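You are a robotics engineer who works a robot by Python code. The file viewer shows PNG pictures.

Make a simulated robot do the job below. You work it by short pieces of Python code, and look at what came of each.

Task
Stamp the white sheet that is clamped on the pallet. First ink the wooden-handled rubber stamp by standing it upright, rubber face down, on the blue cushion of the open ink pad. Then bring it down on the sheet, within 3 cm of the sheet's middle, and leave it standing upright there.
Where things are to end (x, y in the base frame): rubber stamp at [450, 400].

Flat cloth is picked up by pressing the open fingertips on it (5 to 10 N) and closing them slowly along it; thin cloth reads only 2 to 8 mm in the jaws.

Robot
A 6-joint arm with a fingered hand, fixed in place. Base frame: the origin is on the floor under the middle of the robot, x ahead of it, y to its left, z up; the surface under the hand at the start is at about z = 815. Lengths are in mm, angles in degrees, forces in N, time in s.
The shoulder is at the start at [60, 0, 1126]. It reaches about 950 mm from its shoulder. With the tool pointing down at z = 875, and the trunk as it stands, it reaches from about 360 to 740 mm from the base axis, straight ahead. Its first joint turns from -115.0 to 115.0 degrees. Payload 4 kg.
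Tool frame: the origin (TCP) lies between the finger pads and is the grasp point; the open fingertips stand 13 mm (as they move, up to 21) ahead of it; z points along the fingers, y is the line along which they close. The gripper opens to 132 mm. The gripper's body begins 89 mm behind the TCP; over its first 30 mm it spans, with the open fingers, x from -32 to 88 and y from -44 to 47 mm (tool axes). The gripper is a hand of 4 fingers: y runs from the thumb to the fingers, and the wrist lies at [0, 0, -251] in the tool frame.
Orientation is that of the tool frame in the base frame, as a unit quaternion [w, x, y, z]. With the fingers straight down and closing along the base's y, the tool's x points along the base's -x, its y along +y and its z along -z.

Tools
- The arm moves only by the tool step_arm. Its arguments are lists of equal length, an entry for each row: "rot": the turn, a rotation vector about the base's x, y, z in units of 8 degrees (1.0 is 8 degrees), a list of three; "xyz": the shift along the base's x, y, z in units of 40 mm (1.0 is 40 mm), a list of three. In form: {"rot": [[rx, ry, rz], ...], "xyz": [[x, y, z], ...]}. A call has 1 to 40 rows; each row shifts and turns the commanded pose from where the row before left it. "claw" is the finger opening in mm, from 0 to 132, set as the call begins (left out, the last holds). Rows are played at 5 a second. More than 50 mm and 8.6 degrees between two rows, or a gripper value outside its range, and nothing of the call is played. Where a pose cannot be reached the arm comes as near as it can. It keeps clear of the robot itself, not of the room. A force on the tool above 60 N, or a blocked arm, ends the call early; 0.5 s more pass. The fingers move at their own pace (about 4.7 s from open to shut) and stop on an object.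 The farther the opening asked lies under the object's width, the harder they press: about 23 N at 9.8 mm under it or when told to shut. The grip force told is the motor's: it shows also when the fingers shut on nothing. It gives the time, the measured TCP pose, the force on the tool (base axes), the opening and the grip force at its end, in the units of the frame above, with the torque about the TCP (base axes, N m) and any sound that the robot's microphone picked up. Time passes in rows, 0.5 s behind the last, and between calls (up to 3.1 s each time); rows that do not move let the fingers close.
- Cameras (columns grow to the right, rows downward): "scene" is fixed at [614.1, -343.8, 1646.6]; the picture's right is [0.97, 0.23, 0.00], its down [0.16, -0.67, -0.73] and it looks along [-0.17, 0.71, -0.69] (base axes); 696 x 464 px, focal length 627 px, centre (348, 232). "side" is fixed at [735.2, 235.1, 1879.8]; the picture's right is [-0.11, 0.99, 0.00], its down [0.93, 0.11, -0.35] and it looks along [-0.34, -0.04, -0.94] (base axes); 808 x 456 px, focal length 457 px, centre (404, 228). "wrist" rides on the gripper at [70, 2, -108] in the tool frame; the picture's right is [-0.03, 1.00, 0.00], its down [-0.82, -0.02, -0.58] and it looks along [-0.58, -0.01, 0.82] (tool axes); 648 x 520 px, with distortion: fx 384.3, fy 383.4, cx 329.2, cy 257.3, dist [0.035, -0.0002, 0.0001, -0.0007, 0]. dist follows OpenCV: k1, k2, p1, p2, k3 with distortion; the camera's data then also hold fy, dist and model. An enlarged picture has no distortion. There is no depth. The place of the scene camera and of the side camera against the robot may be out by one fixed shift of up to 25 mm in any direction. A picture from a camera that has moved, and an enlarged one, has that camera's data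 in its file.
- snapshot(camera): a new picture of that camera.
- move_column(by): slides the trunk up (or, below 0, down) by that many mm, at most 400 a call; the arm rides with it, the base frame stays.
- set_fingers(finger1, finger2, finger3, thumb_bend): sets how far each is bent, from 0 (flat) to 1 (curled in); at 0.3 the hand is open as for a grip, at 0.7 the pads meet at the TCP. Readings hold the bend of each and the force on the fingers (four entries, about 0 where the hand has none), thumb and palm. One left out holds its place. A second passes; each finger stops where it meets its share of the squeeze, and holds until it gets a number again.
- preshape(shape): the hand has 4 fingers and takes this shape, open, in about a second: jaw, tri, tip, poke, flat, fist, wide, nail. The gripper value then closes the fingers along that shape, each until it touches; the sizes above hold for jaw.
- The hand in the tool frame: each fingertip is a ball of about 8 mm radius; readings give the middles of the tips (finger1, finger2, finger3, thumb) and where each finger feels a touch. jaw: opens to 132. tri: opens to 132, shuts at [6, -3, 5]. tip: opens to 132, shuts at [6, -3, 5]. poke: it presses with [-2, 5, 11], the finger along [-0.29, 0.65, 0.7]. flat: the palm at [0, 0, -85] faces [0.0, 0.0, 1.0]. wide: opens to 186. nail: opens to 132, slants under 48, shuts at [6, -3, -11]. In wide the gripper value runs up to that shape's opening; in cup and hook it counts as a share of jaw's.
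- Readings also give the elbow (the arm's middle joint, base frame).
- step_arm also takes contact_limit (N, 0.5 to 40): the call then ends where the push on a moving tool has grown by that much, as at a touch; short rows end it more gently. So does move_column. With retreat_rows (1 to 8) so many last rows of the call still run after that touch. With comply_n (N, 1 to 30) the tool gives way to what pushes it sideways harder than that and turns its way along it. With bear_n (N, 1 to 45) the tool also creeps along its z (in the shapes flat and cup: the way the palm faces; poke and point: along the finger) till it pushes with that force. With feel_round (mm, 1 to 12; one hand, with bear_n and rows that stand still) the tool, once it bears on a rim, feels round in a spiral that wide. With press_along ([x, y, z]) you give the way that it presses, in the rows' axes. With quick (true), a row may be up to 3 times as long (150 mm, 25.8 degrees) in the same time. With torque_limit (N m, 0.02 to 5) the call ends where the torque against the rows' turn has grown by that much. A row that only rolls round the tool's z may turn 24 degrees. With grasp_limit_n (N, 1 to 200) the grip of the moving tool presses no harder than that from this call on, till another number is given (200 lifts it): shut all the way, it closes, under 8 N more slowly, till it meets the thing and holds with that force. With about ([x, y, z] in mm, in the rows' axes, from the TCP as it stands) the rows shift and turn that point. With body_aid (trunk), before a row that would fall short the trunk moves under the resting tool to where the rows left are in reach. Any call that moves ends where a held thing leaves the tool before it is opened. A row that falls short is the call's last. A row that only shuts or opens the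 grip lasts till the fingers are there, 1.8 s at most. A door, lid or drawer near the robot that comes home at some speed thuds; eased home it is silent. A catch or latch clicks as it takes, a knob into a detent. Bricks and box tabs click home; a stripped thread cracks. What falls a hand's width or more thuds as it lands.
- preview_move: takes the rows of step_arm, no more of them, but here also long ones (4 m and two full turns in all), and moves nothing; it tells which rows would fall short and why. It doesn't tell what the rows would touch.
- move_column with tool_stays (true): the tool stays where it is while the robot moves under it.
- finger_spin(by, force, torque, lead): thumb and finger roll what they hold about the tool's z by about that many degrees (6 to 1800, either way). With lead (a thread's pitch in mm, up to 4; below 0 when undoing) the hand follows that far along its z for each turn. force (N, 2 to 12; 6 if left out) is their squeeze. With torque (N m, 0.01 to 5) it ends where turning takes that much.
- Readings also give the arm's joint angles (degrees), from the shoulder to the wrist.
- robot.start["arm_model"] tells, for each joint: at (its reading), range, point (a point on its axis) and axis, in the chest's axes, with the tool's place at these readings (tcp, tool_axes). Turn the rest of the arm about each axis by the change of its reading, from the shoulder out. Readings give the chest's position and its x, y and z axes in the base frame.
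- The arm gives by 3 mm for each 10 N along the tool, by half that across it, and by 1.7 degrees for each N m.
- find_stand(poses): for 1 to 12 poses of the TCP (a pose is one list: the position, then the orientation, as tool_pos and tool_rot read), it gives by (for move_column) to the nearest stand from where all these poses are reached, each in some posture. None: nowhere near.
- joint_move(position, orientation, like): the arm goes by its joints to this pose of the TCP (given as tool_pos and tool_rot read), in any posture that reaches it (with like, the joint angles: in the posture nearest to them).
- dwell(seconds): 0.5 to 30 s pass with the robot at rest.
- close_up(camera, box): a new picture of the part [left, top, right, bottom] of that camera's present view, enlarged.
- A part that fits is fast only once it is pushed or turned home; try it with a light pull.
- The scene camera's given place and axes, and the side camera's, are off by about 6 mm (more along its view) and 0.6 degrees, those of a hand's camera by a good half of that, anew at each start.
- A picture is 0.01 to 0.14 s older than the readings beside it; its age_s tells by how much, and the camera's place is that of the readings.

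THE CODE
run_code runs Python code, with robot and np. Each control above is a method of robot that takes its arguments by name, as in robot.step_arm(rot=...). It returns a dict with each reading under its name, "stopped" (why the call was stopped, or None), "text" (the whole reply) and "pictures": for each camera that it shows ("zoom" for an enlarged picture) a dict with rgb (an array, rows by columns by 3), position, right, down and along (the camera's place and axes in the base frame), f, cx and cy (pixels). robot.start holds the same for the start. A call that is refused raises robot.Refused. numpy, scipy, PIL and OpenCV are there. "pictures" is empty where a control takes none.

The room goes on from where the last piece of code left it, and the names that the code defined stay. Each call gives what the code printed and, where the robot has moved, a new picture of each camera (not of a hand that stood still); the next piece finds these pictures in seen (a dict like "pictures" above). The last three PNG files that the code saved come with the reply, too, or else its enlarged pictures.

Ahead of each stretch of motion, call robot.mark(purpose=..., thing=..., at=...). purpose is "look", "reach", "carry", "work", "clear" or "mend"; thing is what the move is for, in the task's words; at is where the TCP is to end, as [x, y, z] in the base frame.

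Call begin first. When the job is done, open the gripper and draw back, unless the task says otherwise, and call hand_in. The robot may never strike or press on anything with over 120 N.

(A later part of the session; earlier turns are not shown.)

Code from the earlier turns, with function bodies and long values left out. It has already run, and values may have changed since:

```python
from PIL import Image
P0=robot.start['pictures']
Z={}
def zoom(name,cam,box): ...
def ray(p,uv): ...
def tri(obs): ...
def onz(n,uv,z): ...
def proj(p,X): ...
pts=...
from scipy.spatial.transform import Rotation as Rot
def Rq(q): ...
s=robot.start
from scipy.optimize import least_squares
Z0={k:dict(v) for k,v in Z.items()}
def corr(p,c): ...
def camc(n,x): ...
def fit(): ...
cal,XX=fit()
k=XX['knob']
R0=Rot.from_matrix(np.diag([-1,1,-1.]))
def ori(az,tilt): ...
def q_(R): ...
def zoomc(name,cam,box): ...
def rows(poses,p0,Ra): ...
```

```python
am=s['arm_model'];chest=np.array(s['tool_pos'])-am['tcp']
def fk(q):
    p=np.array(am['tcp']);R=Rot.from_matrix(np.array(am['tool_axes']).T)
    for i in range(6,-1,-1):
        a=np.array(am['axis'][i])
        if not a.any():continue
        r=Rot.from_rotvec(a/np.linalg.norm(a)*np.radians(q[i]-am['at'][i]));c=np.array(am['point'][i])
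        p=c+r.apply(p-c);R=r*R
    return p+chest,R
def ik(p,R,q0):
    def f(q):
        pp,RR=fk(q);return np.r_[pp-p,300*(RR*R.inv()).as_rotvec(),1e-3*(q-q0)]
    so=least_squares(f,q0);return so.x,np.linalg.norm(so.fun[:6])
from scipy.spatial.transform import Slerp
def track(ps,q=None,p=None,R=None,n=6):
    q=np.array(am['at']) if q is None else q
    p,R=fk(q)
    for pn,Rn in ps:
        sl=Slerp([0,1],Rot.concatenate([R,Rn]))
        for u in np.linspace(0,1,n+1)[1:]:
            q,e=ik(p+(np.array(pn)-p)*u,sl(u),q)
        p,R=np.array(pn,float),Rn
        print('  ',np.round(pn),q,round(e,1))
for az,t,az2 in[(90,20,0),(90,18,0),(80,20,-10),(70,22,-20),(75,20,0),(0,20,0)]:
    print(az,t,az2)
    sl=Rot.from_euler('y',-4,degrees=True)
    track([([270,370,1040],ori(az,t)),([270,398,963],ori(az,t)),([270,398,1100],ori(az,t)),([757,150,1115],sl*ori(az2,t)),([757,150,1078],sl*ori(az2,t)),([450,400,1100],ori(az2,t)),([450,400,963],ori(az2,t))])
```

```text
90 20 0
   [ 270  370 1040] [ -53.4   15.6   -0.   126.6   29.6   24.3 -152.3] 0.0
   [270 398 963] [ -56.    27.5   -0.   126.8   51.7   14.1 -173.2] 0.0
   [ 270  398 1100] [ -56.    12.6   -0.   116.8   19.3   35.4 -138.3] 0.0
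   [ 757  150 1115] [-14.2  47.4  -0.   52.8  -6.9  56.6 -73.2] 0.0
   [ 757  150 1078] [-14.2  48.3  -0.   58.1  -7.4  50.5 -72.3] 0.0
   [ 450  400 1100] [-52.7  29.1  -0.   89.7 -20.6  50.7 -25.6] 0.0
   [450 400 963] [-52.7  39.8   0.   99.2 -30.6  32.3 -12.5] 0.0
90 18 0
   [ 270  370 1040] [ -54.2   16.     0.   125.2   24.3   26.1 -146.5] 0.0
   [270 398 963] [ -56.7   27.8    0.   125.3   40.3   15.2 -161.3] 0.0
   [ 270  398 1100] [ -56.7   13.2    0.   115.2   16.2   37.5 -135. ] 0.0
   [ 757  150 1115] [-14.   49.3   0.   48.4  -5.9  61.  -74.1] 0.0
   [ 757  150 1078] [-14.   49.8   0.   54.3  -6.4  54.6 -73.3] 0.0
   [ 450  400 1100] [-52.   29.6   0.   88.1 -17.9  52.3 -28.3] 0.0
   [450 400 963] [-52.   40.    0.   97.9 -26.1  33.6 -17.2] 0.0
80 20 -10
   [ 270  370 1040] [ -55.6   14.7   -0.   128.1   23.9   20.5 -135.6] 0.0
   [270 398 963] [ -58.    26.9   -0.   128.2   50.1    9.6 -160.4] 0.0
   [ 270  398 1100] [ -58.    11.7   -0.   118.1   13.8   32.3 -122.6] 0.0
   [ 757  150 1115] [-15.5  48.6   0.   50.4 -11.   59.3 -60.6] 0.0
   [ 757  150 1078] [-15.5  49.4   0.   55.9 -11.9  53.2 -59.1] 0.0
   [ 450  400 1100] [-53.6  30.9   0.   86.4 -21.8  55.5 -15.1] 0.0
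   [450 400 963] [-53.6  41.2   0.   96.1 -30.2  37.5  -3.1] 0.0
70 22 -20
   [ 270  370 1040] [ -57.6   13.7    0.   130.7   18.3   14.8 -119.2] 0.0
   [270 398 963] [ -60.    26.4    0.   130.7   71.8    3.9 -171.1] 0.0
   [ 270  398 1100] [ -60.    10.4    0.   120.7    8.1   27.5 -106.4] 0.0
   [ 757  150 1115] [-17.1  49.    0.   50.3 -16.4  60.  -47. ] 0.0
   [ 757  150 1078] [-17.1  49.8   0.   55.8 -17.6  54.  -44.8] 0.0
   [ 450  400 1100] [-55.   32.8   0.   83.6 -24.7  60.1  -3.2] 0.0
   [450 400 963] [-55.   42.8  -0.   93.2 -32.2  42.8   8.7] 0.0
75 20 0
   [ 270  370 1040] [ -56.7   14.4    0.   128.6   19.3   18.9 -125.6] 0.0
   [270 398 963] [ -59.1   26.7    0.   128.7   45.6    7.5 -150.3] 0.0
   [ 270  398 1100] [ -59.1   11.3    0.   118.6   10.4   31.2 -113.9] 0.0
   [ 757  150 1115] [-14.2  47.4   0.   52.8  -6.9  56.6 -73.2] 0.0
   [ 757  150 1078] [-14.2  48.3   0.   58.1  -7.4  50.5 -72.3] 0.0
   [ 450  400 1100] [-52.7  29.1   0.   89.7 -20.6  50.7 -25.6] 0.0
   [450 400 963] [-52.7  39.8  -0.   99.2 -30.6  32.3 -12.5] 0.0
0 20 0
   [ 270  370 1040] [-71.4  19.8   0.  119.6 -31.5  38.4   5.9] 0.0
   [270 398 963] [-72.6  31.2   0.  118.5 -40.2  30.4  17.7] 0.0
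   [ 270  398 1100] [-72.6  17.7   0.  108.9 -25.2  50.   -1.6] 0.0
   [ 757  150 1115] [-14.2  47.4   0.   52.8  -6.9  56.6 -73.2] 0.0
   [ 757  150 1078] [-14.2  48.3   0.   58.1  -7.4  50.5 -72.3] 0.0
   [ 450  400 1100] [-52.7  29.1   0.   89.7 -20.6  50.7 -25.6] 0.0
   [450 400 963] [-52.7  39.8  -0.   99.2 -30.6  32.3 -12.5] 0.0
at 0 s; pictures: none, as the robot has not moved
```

```python
T=17
Rg=ori(90,T);zt=Rg.apply([0,0,1]);slope=Rot.from_euler('y',-4,degrees=True)
knob=np.array([269.6,397.8,963.])
G=knob-6*zt
pre=G-55*zt
ps=[(pre,Rg),(G,Rg),(G+[0,0,120],Rg),([500,280,1125],ori(45,T)),([752,150,1115],slope*ori(0,T)),([752,150,1080],slope*ori(0,T)),([752,150,1115],slope*ori(0,T)),([450,400,1080],ori(0,T)),([450,400,966],ori(0,T))]
pv=robot.preview_move(**rows(ps,s['tool_pos'],Rq(s['tool_rot'])))['text'];print(pv)
def ease(n):
    u=np.linspace(0,1,n+1)[1:];return u*u*(3-2*u)
def bez(C,u):
    C=[np.array(c,float) for c in C]
    while len(C)>1:C=[a*(1-u)+b*u for a,b in zip(C,C[1:])]
    return C[0]
def chk(rw): print('rows',len(rw['xyz']),'max mm',np.linalg.norm(rw['xyz'],axis=1).max()*40,'max deg',np.linalg.norm(rw['rot'],axis=1).max()*8)
p0=np.array(s['tool_pos']);Ra=Rq(s['tool_rot'])
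sl=Slerp([0,1],Rot.concatenate([Ra,Rg]))
rw=rows([(bez([p0,pre-110*zt,pre],u),sl(u)) for u in ease(18)],p0,Ra);chk(rw)
pv2=robot.preview_move(**rw)['text'];print(pv2)
if pv.startswith('every') and pv2.startswith('every'):
    robot.mark(purpose='reach',thing='rubber stamp',at=G.tolist())
    r=robot.step_arm(claw=64,**rw);print(r['text'])
```

```text
every row is in reach
fingertips at the last pose, as now bent (base frame): [[435.0, 474.0, 956.0], [470.0, 474.0, 967.0], [470.0, 326.0, 967.0], [435.0, 326.0, 956.0]]
rows 18 max mm 23.28362099813006 max deg 7.57442461181829
every row is in reach
fingertips at the last pose, as now bent (base frame): [[196.0, 365.0, 1012.0], [196.0, 399.0, 1022.0], [344.0, 399.0, 1022.0], [344.0, 365.0, 1012.0]]
t: 4.0
tool_pos: [270.4, 379.4, 1020.4]
tool_rot: [-0.104, 0.699, -0.699, -0.106]
force: [0.8, -0.2, 1.1]
wrist_torque: [-0.01, 0.02, 0.05]
grip_width: 63.4
finger_force: 0.0
shape: jaw
bend: [0.51, 0.51, 0.51, 0.5]
finger forces: [0.0, 0.1, 0.0, 0.0, 0.0, 0.0]
fingertips: [[18.0, 39.5, 5.4], [-18.2, 38.8, 5.1], [-17.8, -39.2, 5.4], [18.5, -40.3, 5.0]]
joint angles: [-55.3, 19.3, 0.0, 124.4, 24.5, 24.2, -146.1]
elbow: [153.2, 136.0, 1482.3]
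joints allow a turn about the tool's z of: [320.0, -20.0]
trunk travel left (down, up): [-833.0, 157.0]
chest position: [1.3, 0.5, 1125.3]
chest axes: [[1.0, 0.0, 0.0], [0.0, 1.0, 0.0], [0.0, 0.0, 1.0]]
at 4 s; pictures: scene, wrist, side
```

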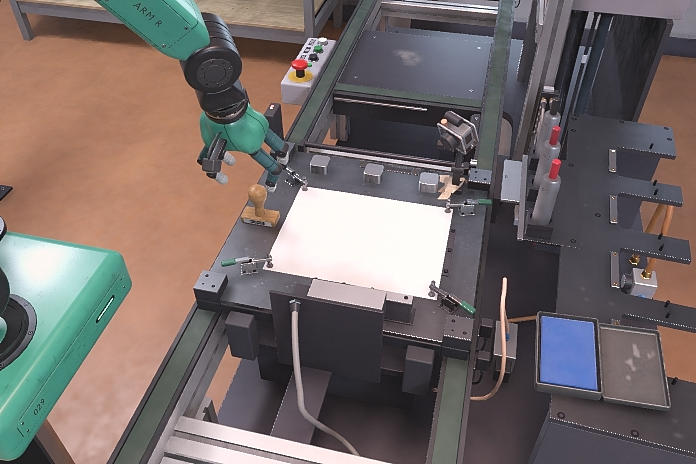

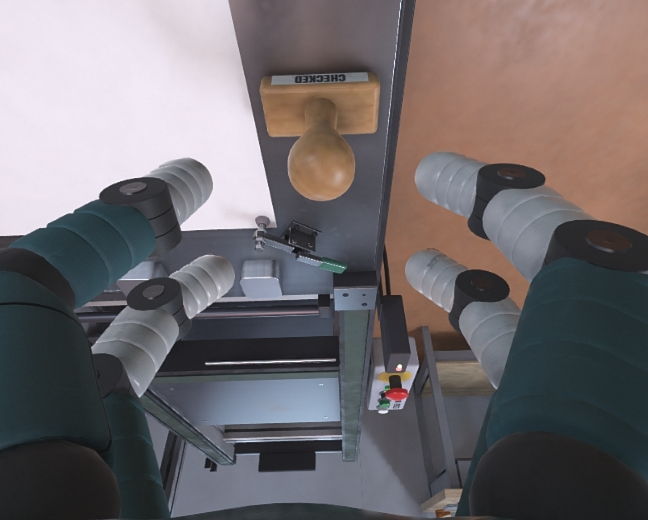

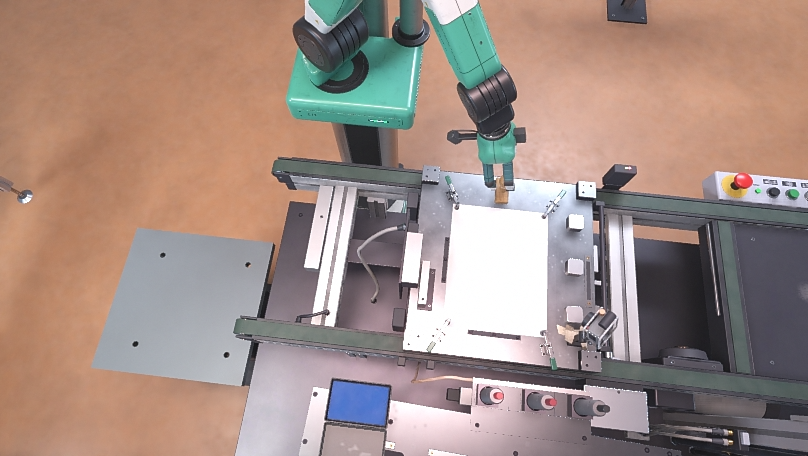

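```python
from PIL import ImageDraw
zoomc('wr_k','wrist',[140,50,500,330])
zoomc('sc_k','scene',[185,125,320,235])
tp=Rq(r['tool_rot']).apply(r['fingertips'])+r['tool_pos']
def overlay(n,balls):
    im=Image.fromarray(Z[n]['rgb']);d=ImageDraw.Draw(im);c=Z[n]
    for X,rad in balls:
        u=proj(c,X);rr=rad*c['f']/((X-c['position'])@c['along'])
        d.ellipse([u[0]-rr,u[1]-rr,u[0]+rr,u[1]+rr],outline=(255,0,0));print(n,u,round(rr,1))
    im.save(n+'.png')
for n in('wr_k','sc_k'):overlay(n,[(knob,16)]+[(t,8) for t in tp])
```

```text
wr_k [330.1 207.2] 62.9
wr_k [547.2 217.7] 46.0
wr_k [517.6 387.2] 39.3
wr_k [136.2 392.4] 39.0
wr_k [ 89.4 226.3] 45.9
sc_k [369.9 288.8] 40.6
sc_k [228.8 233.9] 21.3
sc_k [260.5 156.6] 20.9
sc_k [454.9 187.4] 21.2
sc_k [430.2 266.3] 21.6
at 4 s; pictures: wr_k.png, sc_k.png
```

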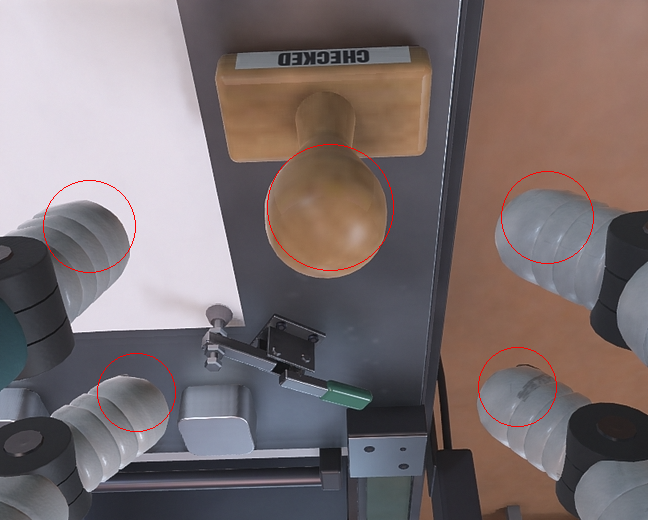

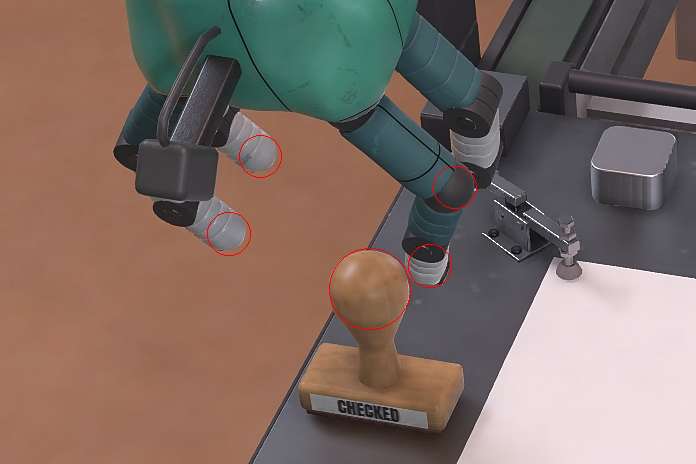

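```python
G=knob-3*zt
robot.mark(purpose='reach',thing='rubber stamp',at=G.tolist())
rw=rows([(pre+(G-pre)*u,Rg) for u in ease(7)],pre,Rg);chk(rw)
r=robot.step_arm(claw=42,**rw);print(r['text'])
if r['stopped'] is None and np.linalg.norm(np.array(r['tool_pos'])-G)<2.5:
    r=robot.step_arm(claw=0,grasp_limit_n=16,xyz=[[0,0,0]]*3,rot=[[0,0,0]]*3);print(r['text'])
zoomc('wr_k','wrist',[140,50,500,330])
zoomc('sc_k','scene',[195,150,330,245])
```

```text
rows 7 max mm 12.34402332361527 max deg 0.0
t: 5.8
tool_pos: [270.6, 397.1, 966.0]
tool_rot: [-0.104, 0.699, -0.699, -0.106]
force: [0.2, -0.3, -0.2]
wrist_torque: [0.02, 0.03, 0.01]
grip_width: 40.5
finger_force: 0.1
shape: jaw
bend: [0.57, 0.57, 0.57, 0.58]
finger forces: [0.1, 0.0, 0.0, 0.1, 0.1, 0.0]
fingertips: [[18.4, 28.8, 4.7], [-18.4, 27.8, 4.9], [-17.4, -27.9, 4.8], [18.1, -29.0, 5.3]]
joint angles: [-56.8, 27.5, 0.0, 124.6, 35.2, 16.5, -156.2]
elbow: [178.8, 178.3, 1454.5]
joints allow a turn about the tool's z of: [330.0, -20.0]
trunk travel left (down, up): [-833.0, 157.0]
chest position: [1.3, 0.5, 1125.3]
chest axes: [[1.0, 0.0, 0.0], [0.0, 1.0, 0.0], [0.0, 0.0, 1.0]]
t: 8.4
tool_pos: [270.6, 397.1, 965.8]
tool_rot: [-0.104, 0.699, -0.699, -0.106]
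force: [-0.5, -0.5, 0.1]
mean force: [-0.03, -0.08, 0.06]
wrist_torque: [-0.01, -0.01, -0.02]
grip_width: 0.0
finger_force: 11.1
shape: jaw
bend: [0.7, 0.7, 0.7, 0.7]
finger forces: [16.6, 12.0, 13.1, 0.0, 0.1, 0.0]
fingertips: [[17.5, 9.0, 5.7], [-17.6, 8.6, 4.1], [-17.7, -8.6, 4.8], [19.6, -2.2, 4.8]]
touch: [[16.2, 5.8, 4.8], [-13.9, 6.6, 4.0], [-13.9, -6.4, 5.5], -]
joint angles: [-56.8, 27.5, 0.0, 124.6, 35.2, 16.5, -156.2]
elbow: [178.8, 178.3, 1454.5]
joints allow a turn about the tool's z of: [330.0, -20.0]
trunk travel left (down, up): [-833.0, 157.0]
chest position: [1.3, 0.5, 1125.3]
chest axes: [[1.0, 0.0, 0.0], [0.0, 1.0, 0.0], [0.0, 0.0, 1.0]]
at 8 s; pictures: scene, wrist, side, wr_k.png, sc_k.png
```

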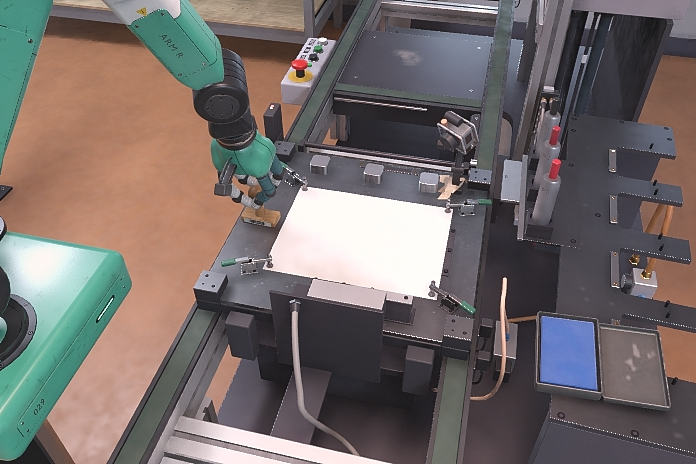

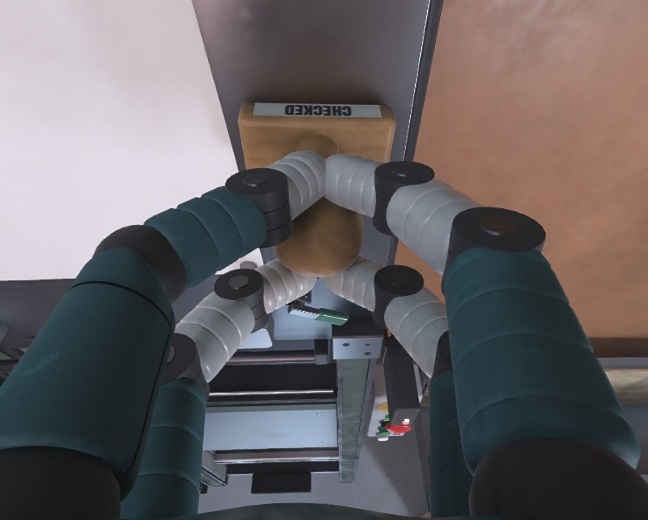

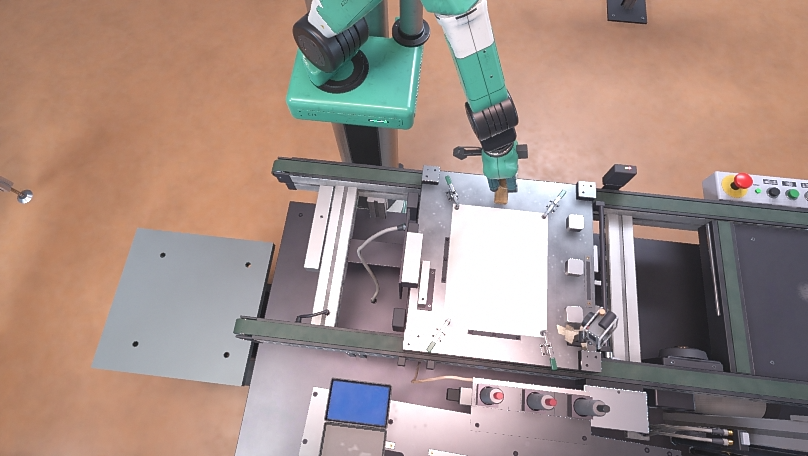

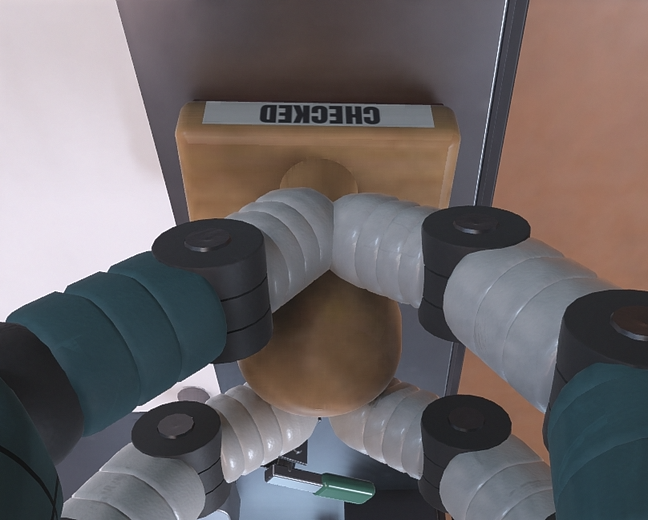

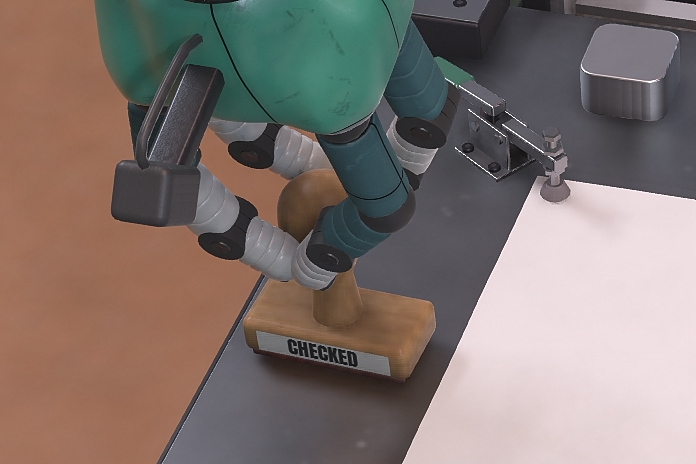

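```python
zoomc('sc_s2','scene',[220,165,310,245])
zoomc('si_s2','side',[465,155,545,225])
zoomc('wr_k2','wrist',[220,130,420,320])
tp=Rq(r['tool_rot']).apply(r['fingertips'])+r['tool_pos']
for n in('sc_s2','si_s2','wr_k2'):overlay(n,[(knob,16)]+[(t,8) for t in tp])
```

```text
sc_s2 [305.7 165.1] 55.8
sc_s2 [263.3 216.3] 28.0
sc_s2 [299.6 113. ] 27.6
sc_s2 [356.5 122.9] 27.7
sc_s2 [297.6 226.8] 28.1
si_s2 [413.4 168.7] 47.6
si_s2 [363.1 152.7] 23.5
si_s2 [468.6 148.2] 23.8
si_s2 [467.3 195.4] 24.0
si_s2 [355.  181.5] 23.6
wr_k2 [334.5 274. ] 128.0
wr_k2 [398.  133.7] 68.1
wr_k2 [394.8 380.2] 59.0
wr_k2 [268.5 380.4] 58.7
wr_k2 [301.7 122.2] 69.1
at 8 s; pictures: sc_s2.png, si_s2.png, wr_k2.png
```

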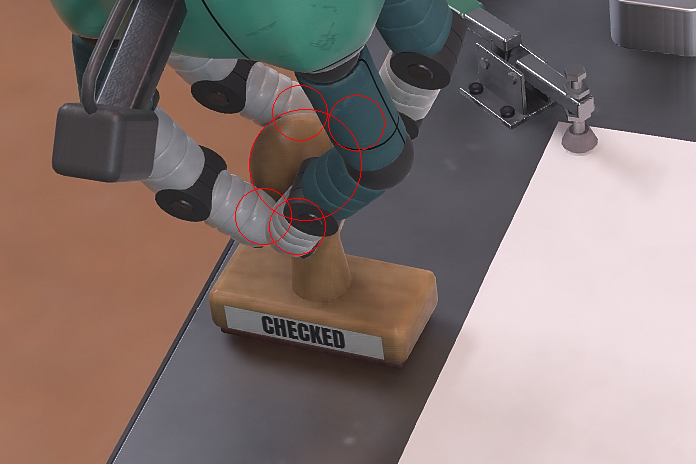

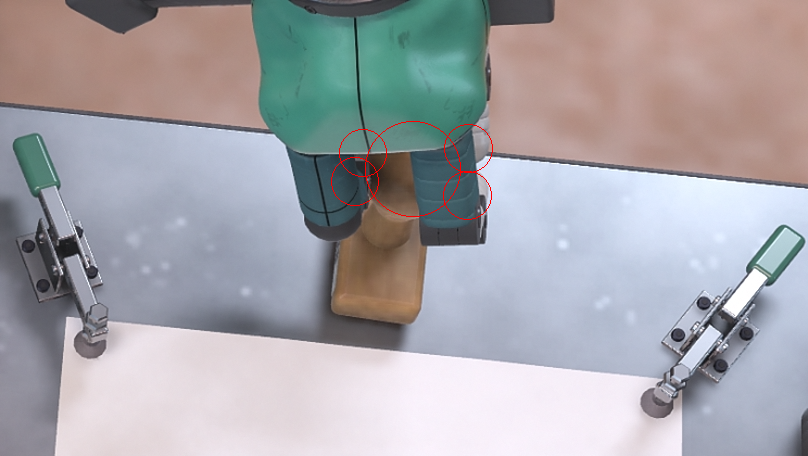

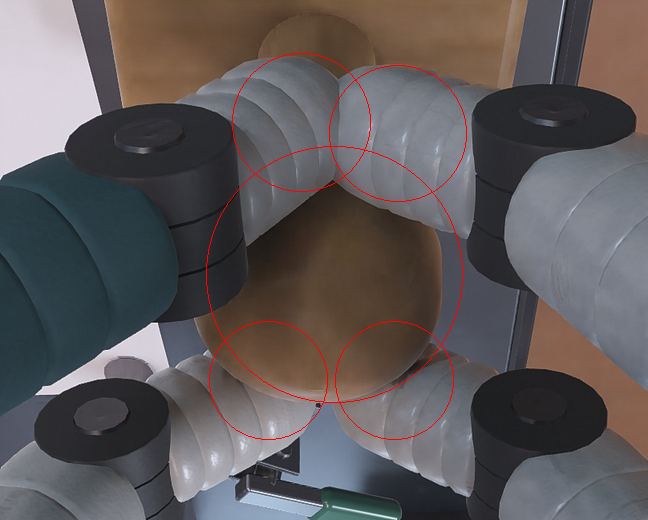

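```python
robot.mark(purpose='carry',thing='rubber stamp',at=[751,150,1081])
L=G+[0,0,25]
r=robot.step_arm(**rows([(G+(L-G)*u,Rg) for u in ease(5)],G,Rg));print(r['text'])
zoomc('sc_s3','scene',[205,150,321,227])
zoomc('si_s3','side',[465,155,545,225])
zoomc('wr_s3','wrist',[210,80,430,290])
```

```text
t: 9.8
tool_pos: [270.5, 396.1, 991.2]
tool_rot: [-0.104, 0.699, -0.699, -0.106]
force: [-0.4, 0.4, -0.7]
wrist_torque: [0.01, -0.01, 0.02]
grip_width: 0.0
finger_force: 11.8
shape: jaw
bend: [0.7, 0.7, 0.7, 0.7]
finger forces: [16.5, 12.1, 13.3, 0.1, 0.0, 0.1]
fingertips: [[17.5, 9.0, 5.7], [-17.6, 8.6, 4.1], [-17.7, -8.6, 4.8], [19.6, -2.2, 4.8]]
touch: [[16.1, 5.5, 4.6], [-14.0, 6.5, 3.5], [-13.4, -6.2, 4.6], -]
joint angles: [-56.8, 24.3, 0.0, 123.5, 28.4, 20.2, -149.0]
elbow: [166.1, 162.6, 1467.1]
joints allow a turn about the tool's z of: [320.0, -20.0]
trunk travel left (down, up): [-833.0, 157.0]
chest position: [1.3, 0.5, 1125.3]
chest axes: [[1.0, 0.0, 0.0], [0.0, 1.0, 0.0], [0.0, 0.0, 1.0]]
at 10 s; pictures: scene, wrist, side, sc_s3.png, si_s3.png, wr_s3.png
```

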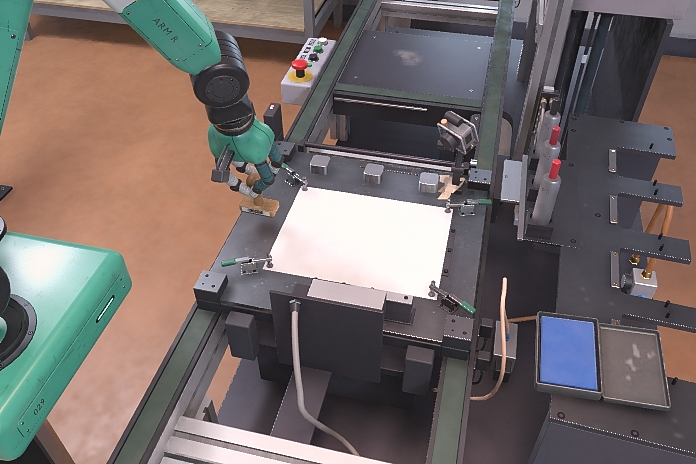

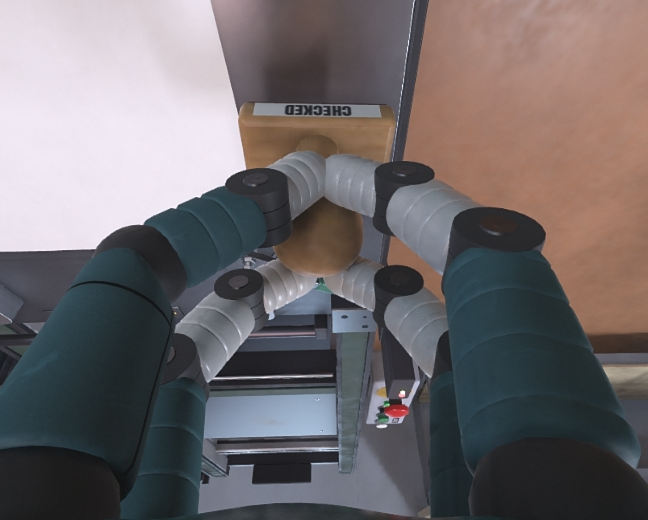

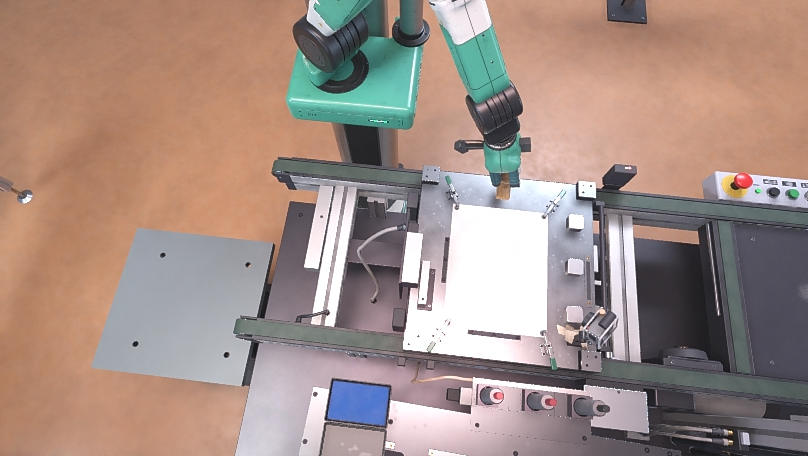

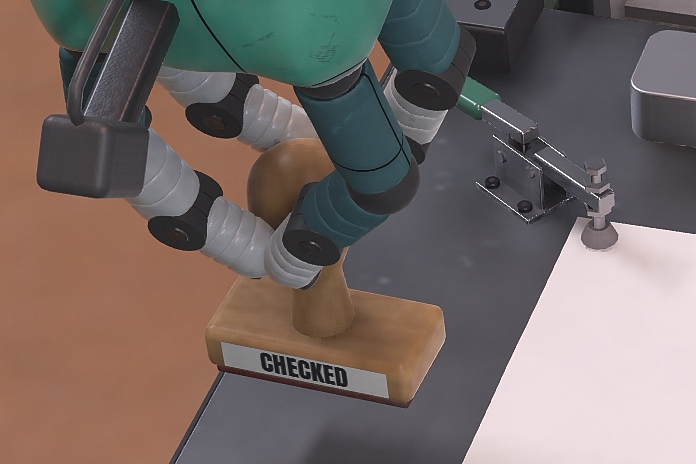

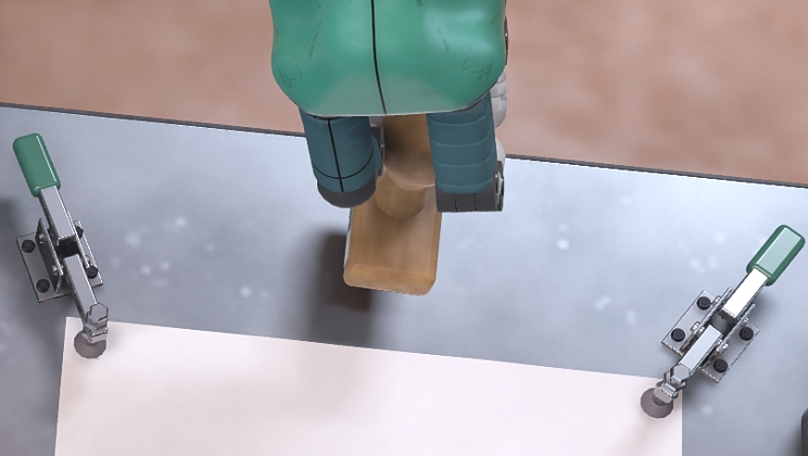

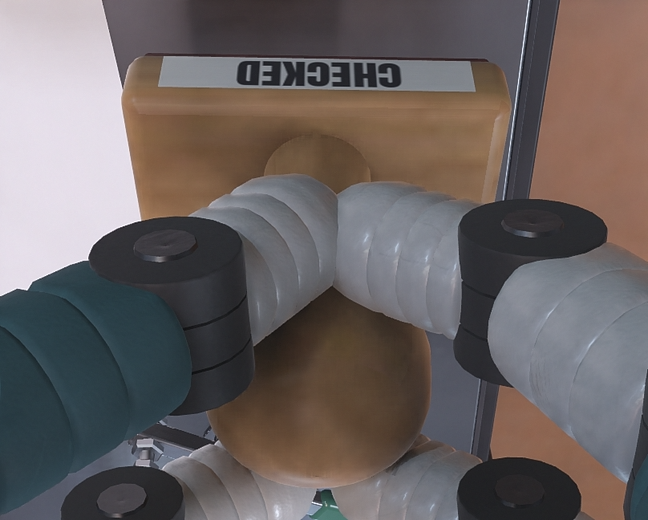

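```python
foot=Rg.inv().apply([-0.5,0.3,-64])
Rp=slope*ori(2,T);nrm=slope.apply([0,0,1])
cush=np.array([756,149.5,1016.])
Pp=cush-Rp.apply(foot);Pa=Pp+28*nrm;print(Pp,Pa)
sl=Slerp([0,1],Rot.concatenate([Rg,Rp]))
ps=[(bez([L,L+[0,0,150],[560,230,1150],Pa],u),sl(u)) for u in ease(28)]
print(np.array([p for p,_ in ps])[::3])
rw=rows(ps,L,Rg);chk(rw)
pv=robot.preview_move(**rw)['text'];print(pv)
if pv.startswith('every'):
    robot.mark(purpose='carry',thing='rubber stamp',at=Pp.tolist())
    r=robot.step_arm(**rw);print(r['text'])
    zoomc('sc_p3','scene',[490,260,690,420])
    zoomc('si_p3','side',[290,360,440,456])
    zoomc('wr_p3','wrist',[140,0,500,290])
```

```text
[ 751.3  149.  1079.8] [ 749.3  149.  1107.8]
[[ 269.6  396.9  992.5]
 [ 272.2  395.4 1014.5]
 [ 289.4  385.7 1051.2]
 [ 333.9  360.6 1088.4]
 [ 408.4  319.6 1115.5]
 [ 502.7  269.2 1128.3]
 [ 598.7  219.8 1128.2]
 [ 678.7  180.9 1120.4]
 [ 730.8  157.  1111.6]
 [ 749.3  149.  1107.8]]
rows 28 max mm 36.97138800021708 max deg 4.7101328552272825
every row is in reach
fingertips at the last pose, as now bent (base frame): [[735.0, 156.0, 1097.0], [768.0, 159.0, 1111.0], [769.0, 141.0, 1110.0], [733.0, 146.0, 1096.0]]
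t: 15.8
tool_pos: [751.5, 149.8, 1107.2]
tool_rot: [0.184, -0.017, 0.983, 0.004]
force: [0.0, -0.4, -0.2]
wrist_torque: [0.01, 0.02, 0.0]
grip_width: 0.0
finger_force: 11.3
shape: jaw
bend: [0.7, 0.71, 0.72, 0.7]
finger forces: [0.1, 0.0, 0.1, 0.0, 0.0, 0.0]
fingertips: [[17.5, 9.0, 5.7], [-17.6, 6.1, 2.8], [-18.0, -4.9, 3.1], [18.7, -3.9, 5.6]]
joint angles: [-13.7, 48.1, 0.0, 52.0, -4.9, 59.1, -76.6]
elbow: [365.3, 73.4, 1357.5]
joints allow a turn about the tool's z of: [250.0, -90.0]
trunk travel left (down, up): [-833.0, 157.0]
chest position: [1.6, 0.5, 1125.3]
chest axes: [[1.0, 0.0, -0.0003], [0.0, 1.0, 0.0], [0.0003, 0.0, 1.0]]
at 16 s; pictures: scene, wrist, side, sc_p3.png, si_p3.png, wr_p3.png
```

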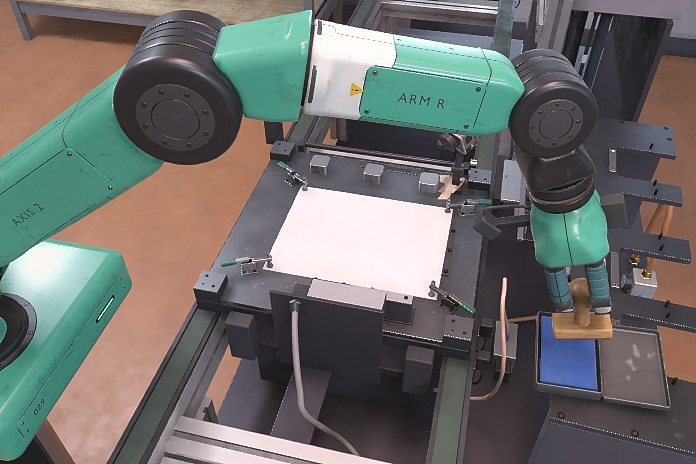

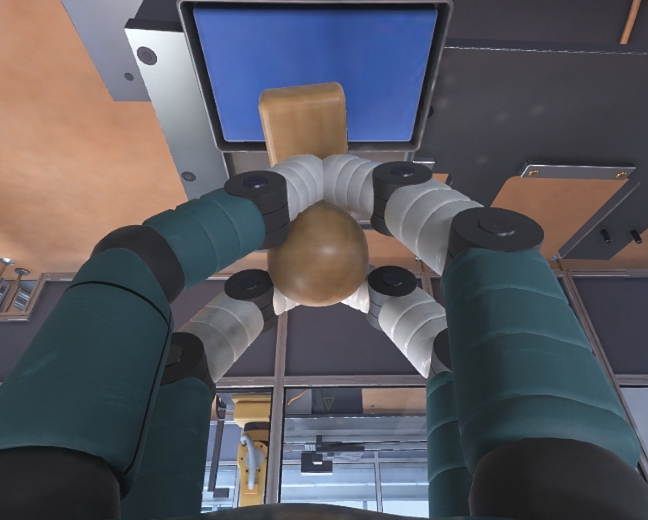

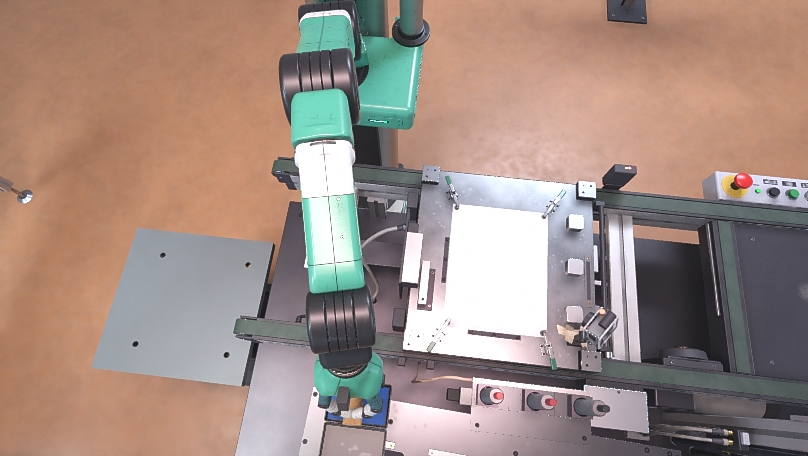

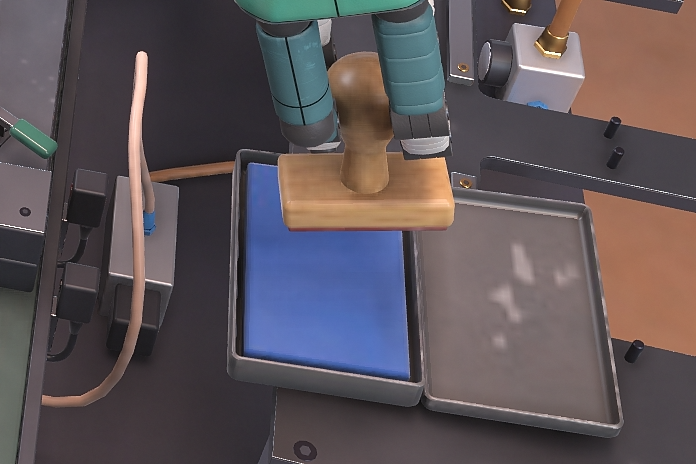

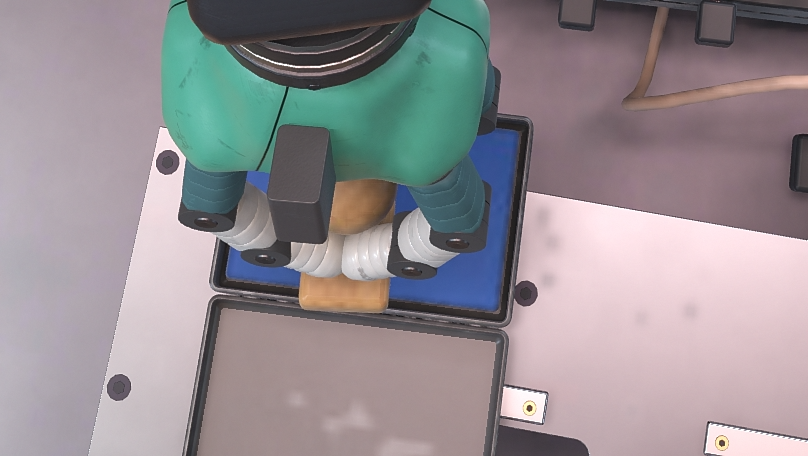

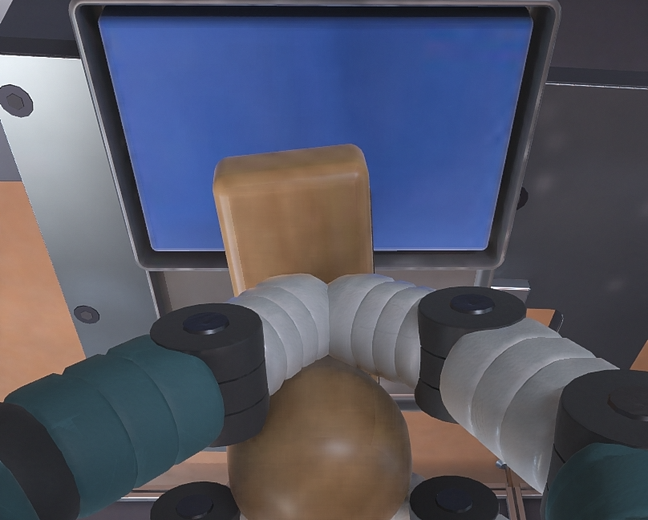

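```python
zoomc('sc_p4','scene',[525,270,641,350])
zoomc('si_p4','side',[300,375,420,445])
zoomc('wr_p4','wrist',[130,0,520,320])
```

```text
at 16 s; pictures: sc_p4.png, si_p4.png, wr_p4.png
```

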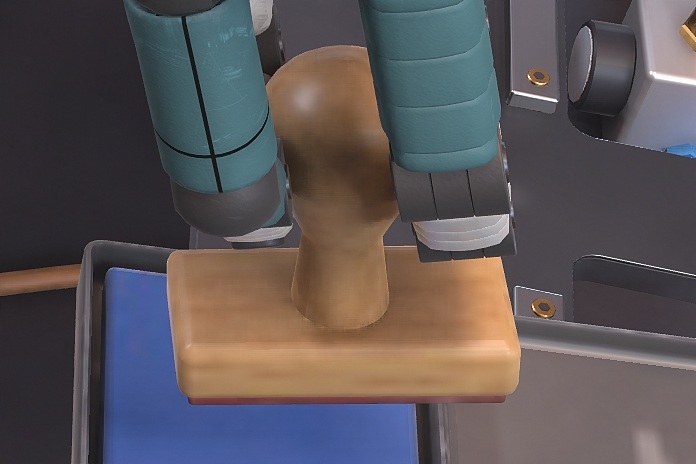

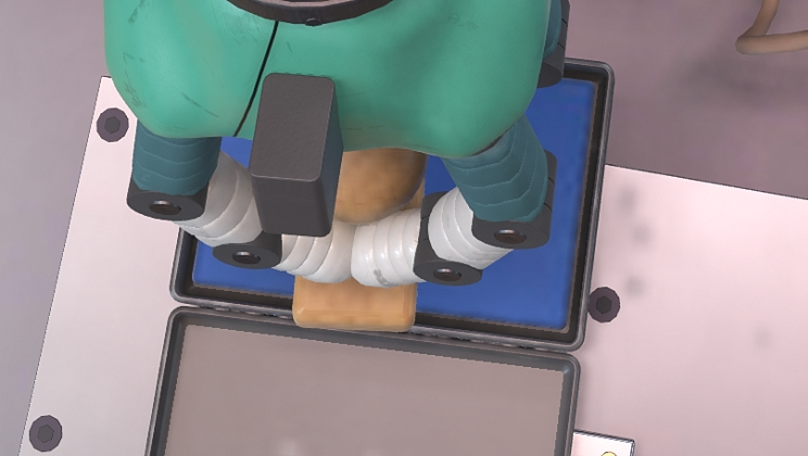

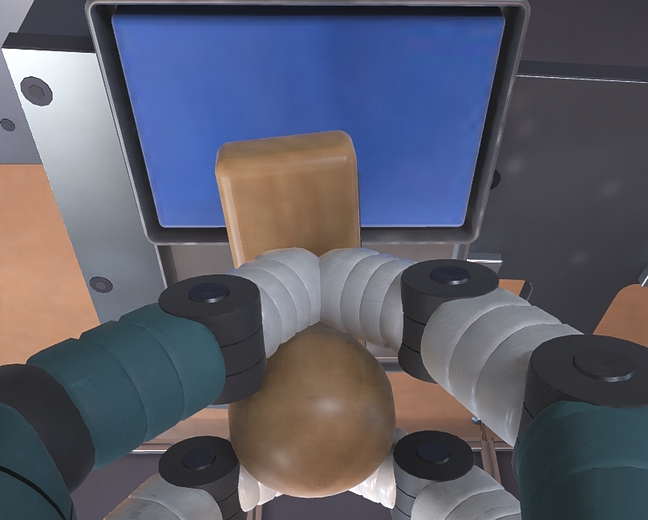

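```python
import cv2
def fib(n):
    i=np.arange(n)+.5;ph=np.arccos(1-2*i/n);th=np.pi*(1+5**.5)*i
    return np.c_[np.cos(th)*np.sin(ph),np.sin(th)*np.sin(ph),np.cos(ph)]
S1=fib(150);S2=fib(2500)
def parts(d):
    a,b,z0,z1,ra,rb,kz,kr=d;rr=3.
    blk=np.vstack([np.array([sx*(a-rr),sy*(b-rr),z])+rr*S1 for sx in(-1,1) for sy in(-1,1) for z in(z0+rr,z1-rr)])
    rub=np.array([[sx*ra,sy*rb,z] for sx in(-1,1) for sy in(-1,1) for z in(0,z0)])
    return dict(b=blk,r=rub,k=S2*kr+[0,0,kz])
def projN(p,X):
    v=X-p['position'];z=v@p['along']
    return np.c_[p['cx']+p['f']*(v@p['right'])/z,p['cy']+p['f']*(v@p['down'])/z]
from scipy.spatial import ConvexHull
def sil(obs,pose,d,cams=None):
    P=parts(d);R=Rot.from_euler('zyx',pose[3:6],degrees=True);out=[]
    for n,o in obs.items():
        c=(cams or {}).get(n,Z[n])
        for k,uv in o.items():
            X=R.apply(P[k])+pose[:3];h=ConvexHull(projN(c,X)).equations
            out+=list((np.array(uv)@h[:,:2].T+h[:,2]).max(1)*np.linalg.norm(X.mean(0)-c['position'])/c['f'])
    return np.array(out)
o0={'sc_stamp':dict(b=[(207,300),(222,266),(243,239),(280,244),(400,262),(430,268),(435,295),(422,330),(398,361),(215,330)],r=[(220,336),(300,349),(402,366),(219,333)],k=[(305,113),(250,165),(360,165),(266,127),(344,128)]),
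'si_stamp':dict(b=[(352,146),(339,200),(335,300),(345,316),(380,319),(412,322),(425,305),(429,230)],k=[(413,122),(365,168),(462,168)]),
'wr_stamp':dict(b=[(253,60),(253,125),(280,150),(390,147),(409,125),(411,60)],k=[(360,68),(300,45),(425,35)])}
d0=np.array([31,15.5,3,20,28.5,13,62,16.])
so=least_squares(lambda x:np.r_[sil(o0,np.r_[x[0],x[1],901,x[2],0,0],x[3:]),(x[3:]-d0)*.1],np.r_[270,397,0,d0])
dims=so.x[3:];print(so.x,np.abs(so.fun).max())
# local wrist camera fit on pad and shelf
XX['screw2']=np.array([827.8,64.6,1002.1])
wo=[((36,91),XX['screw']),((101,284),XX['screw2']),((464,226),XX['c']),((160,226),XX['d']),((2,48),XX['shelfc']),((111,13),XX['a']),((505,15),XX['b'])]
print([proj(Z['wr_p4'],X)-uv for uv,X in wo])
sw=least_squares(lambda c:np.r_[np.concatenate([(proj(corr(Z['wr_p4'],c),X)-uv)/3 for uv,X in wo]),c/[2,2,2,.4,.4,.4]],np.zeros(6));print(sw.x,sw.fun)
cw=corr(Z['wr_p4'],sw.x)
o1={'sc_p4':dict(b=[(167,262),(172,340),(177,385),(200,397),(350,397),(500,395),(519,380),(519,345),(508,285),(250,249),(400,246)],r=[(190,404),(350,404),(504,402)],k=[(340,45),(268,85),(295,57),(365,48)]),
'wr_p4':dict(b=[(225,143),(280,137),(340,130),(355,150),(359,230),(216,170),(230,250)],k=[(229,410),(395,415),(312,497),(255,474),(370,472)]),
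'si_p4':dict(b=[(293,310),(305,328),(350,330),(403,332),(415,310),(417,288)],k=[(365,222),(425,165),(408,203)])}
for oo in(o1,{k:v for k,v in o1.items() if k!='wr_p4'}):
    s1=least_squares(lambda x:sil(oo,x,dims,{'wr_p4':cw}),[755,150,1055,5,0,0]);print(s1.x,np.abs(s1.fun).max())
    Rs=Rot.from_euler('zyx',s1.x[3:],degrees=True);kn=s1.x[:3]+Rs.apply([0,0,dims[6]])
    print('axis',Rs.apply([0,0,100]),'knob',kn,'in tool',Rq(r['tool_rot']).inv().apply(kn-r['tool_pos']))
```

```text
[269.3 397.7   0.2  31.   14.9   2.6  17.7  29.2  12.   61.2  15.8] 0.6221931100673195
[array([8.2, 1.4]), array([5.3, 0.2]), array([ 3.7, -0.4]), array([8.2, 1.2]), array([8.7, 1.6]), array([9.5, 4. ]), array([7.3, 3.8])]
[1.4 0.1 1.1 0.  0.1 0.1] [-0.  -0.1 -0.2 -0.1 -0.5 -0.6  0.5  0.1 -0.1 -0.2  0.2  0.4  0.3  0.3
  0.7  0.1  0.5  0.   0.2  0.2]
[ 759.6  145.8 1058.9    4.3  -12.3   -3.9] 0.5872725212532249
axis [-21.3   6.6  97.5] knob [ 746.5  149.9 1118.6] in tool [  0.5   0.3 -12.5]
[ 759.5  146.1 1058.6    4.1  -12.4   -3.9] 0.5144117171072591
axis [-21.5   6.7  97.4] knob [ 746.3  150.1 1118.2] in tool [  0.8   0.5 -12.1]
at 16 s; pictures: none, as the robot has not moved
```

```python
cush=np.array([754.6,149.4,1016.3])
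kt=np.array([0.6,0.4,-12.3])
pm=np.array(r['tool_pos']);off=pm-Pa
R2=ori(-1,13.5)
P2=cush+(61.2+9)*nrm+[0,2,0]-R2.apply(kt)-off
sl=Slerp([0,1],Rot.concatenate([Rp,R2]))
ps=[(Pa+(P2-Pa)*u,sl(u)) for u in ease(9)]
track([(P2,R2),(P2-15*nrm,R2)],q=np.array(r['joint angles']))
rw=rows(ps,Pa,Rp);chk(rw)
pv=robot.preview_move(**rows(ps+[(P2-15*nrm,R2)],Pa,Rp))['text'];print(pv)
if pv.startswith('every'):
    robot.mark(purpose='carry',thing='rubber stamp',at=(P2-14*nrm).tolist())
    r=robot.step_arm(**rw);print(r['text'])
    zoomc('sc_p5','scene',[520,290,636,370])
    zoomc('si_p5','side',[300,375,420,445])
    zoomc('wr_p5','wrist',[130,0,520,320])
```

```text
[ 751.  150. 1075.] [-13.5  57.6   0.   36.3  -3.5  73.  -74.9] 0.0
   [ 752.  150. 1060.] [-13.4  57.8   0.   38.8  -3.5  70.4 -74.8] 0.0
rows 9 max mm 5.436295453402115 max deg 1.3407064983306232
every row is in reach
fingertips at the last pose, as now bent (base frame): [[737.0, 158.0, 1051.0], [771.0, 156.0, 1062.0], [771.0, 145.0, 1062.0], [736.0, 147.0, 1051.0]]
t: 18.0
tool_pos: [751.3, 149.9, 1077.0]
tool_rot: [0.118, 0.008, 0.993, 0.0]
force: [0.0, -0.1, -1.4]
wrist_torque: [-0.04, 0.0, 0.04]
grip_width: 0.0
finger_force: 9.2
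shape: jaw
bend: [0.7, 0.71, 0.72, 0.7]
finger forces: [0.1, 0.1, 0.1, 0.0, 0.1, 0.1]
fingertips: [[17.5, 9.0, 5.7], [-17.6, 6.1, 2.8], [-18.5, -4.3, 2.8], [19.0, -3.1, 4.8]]
joint angles: [-13.4, 57.4, 0.0, 36.6, -3.4, 72.9, -75.0]
elbow: [400.1, 83.4, 1304.3]
joints allow a turn about the tool's z of: [240.0, -90.0]
trunk travel left (down, up): [-833.0, 157.0]
chest position: [1.3, 0.5, 1125.3]
chest axes: [[1.0, 0.0, 0.0], [0.0, 1.0, 0.0], [0.0, 0.0, 1.0]]
at 18 s; pictures: scene, wrist, side, sc_p5.png, si_p5.png, wr_p5.png
```

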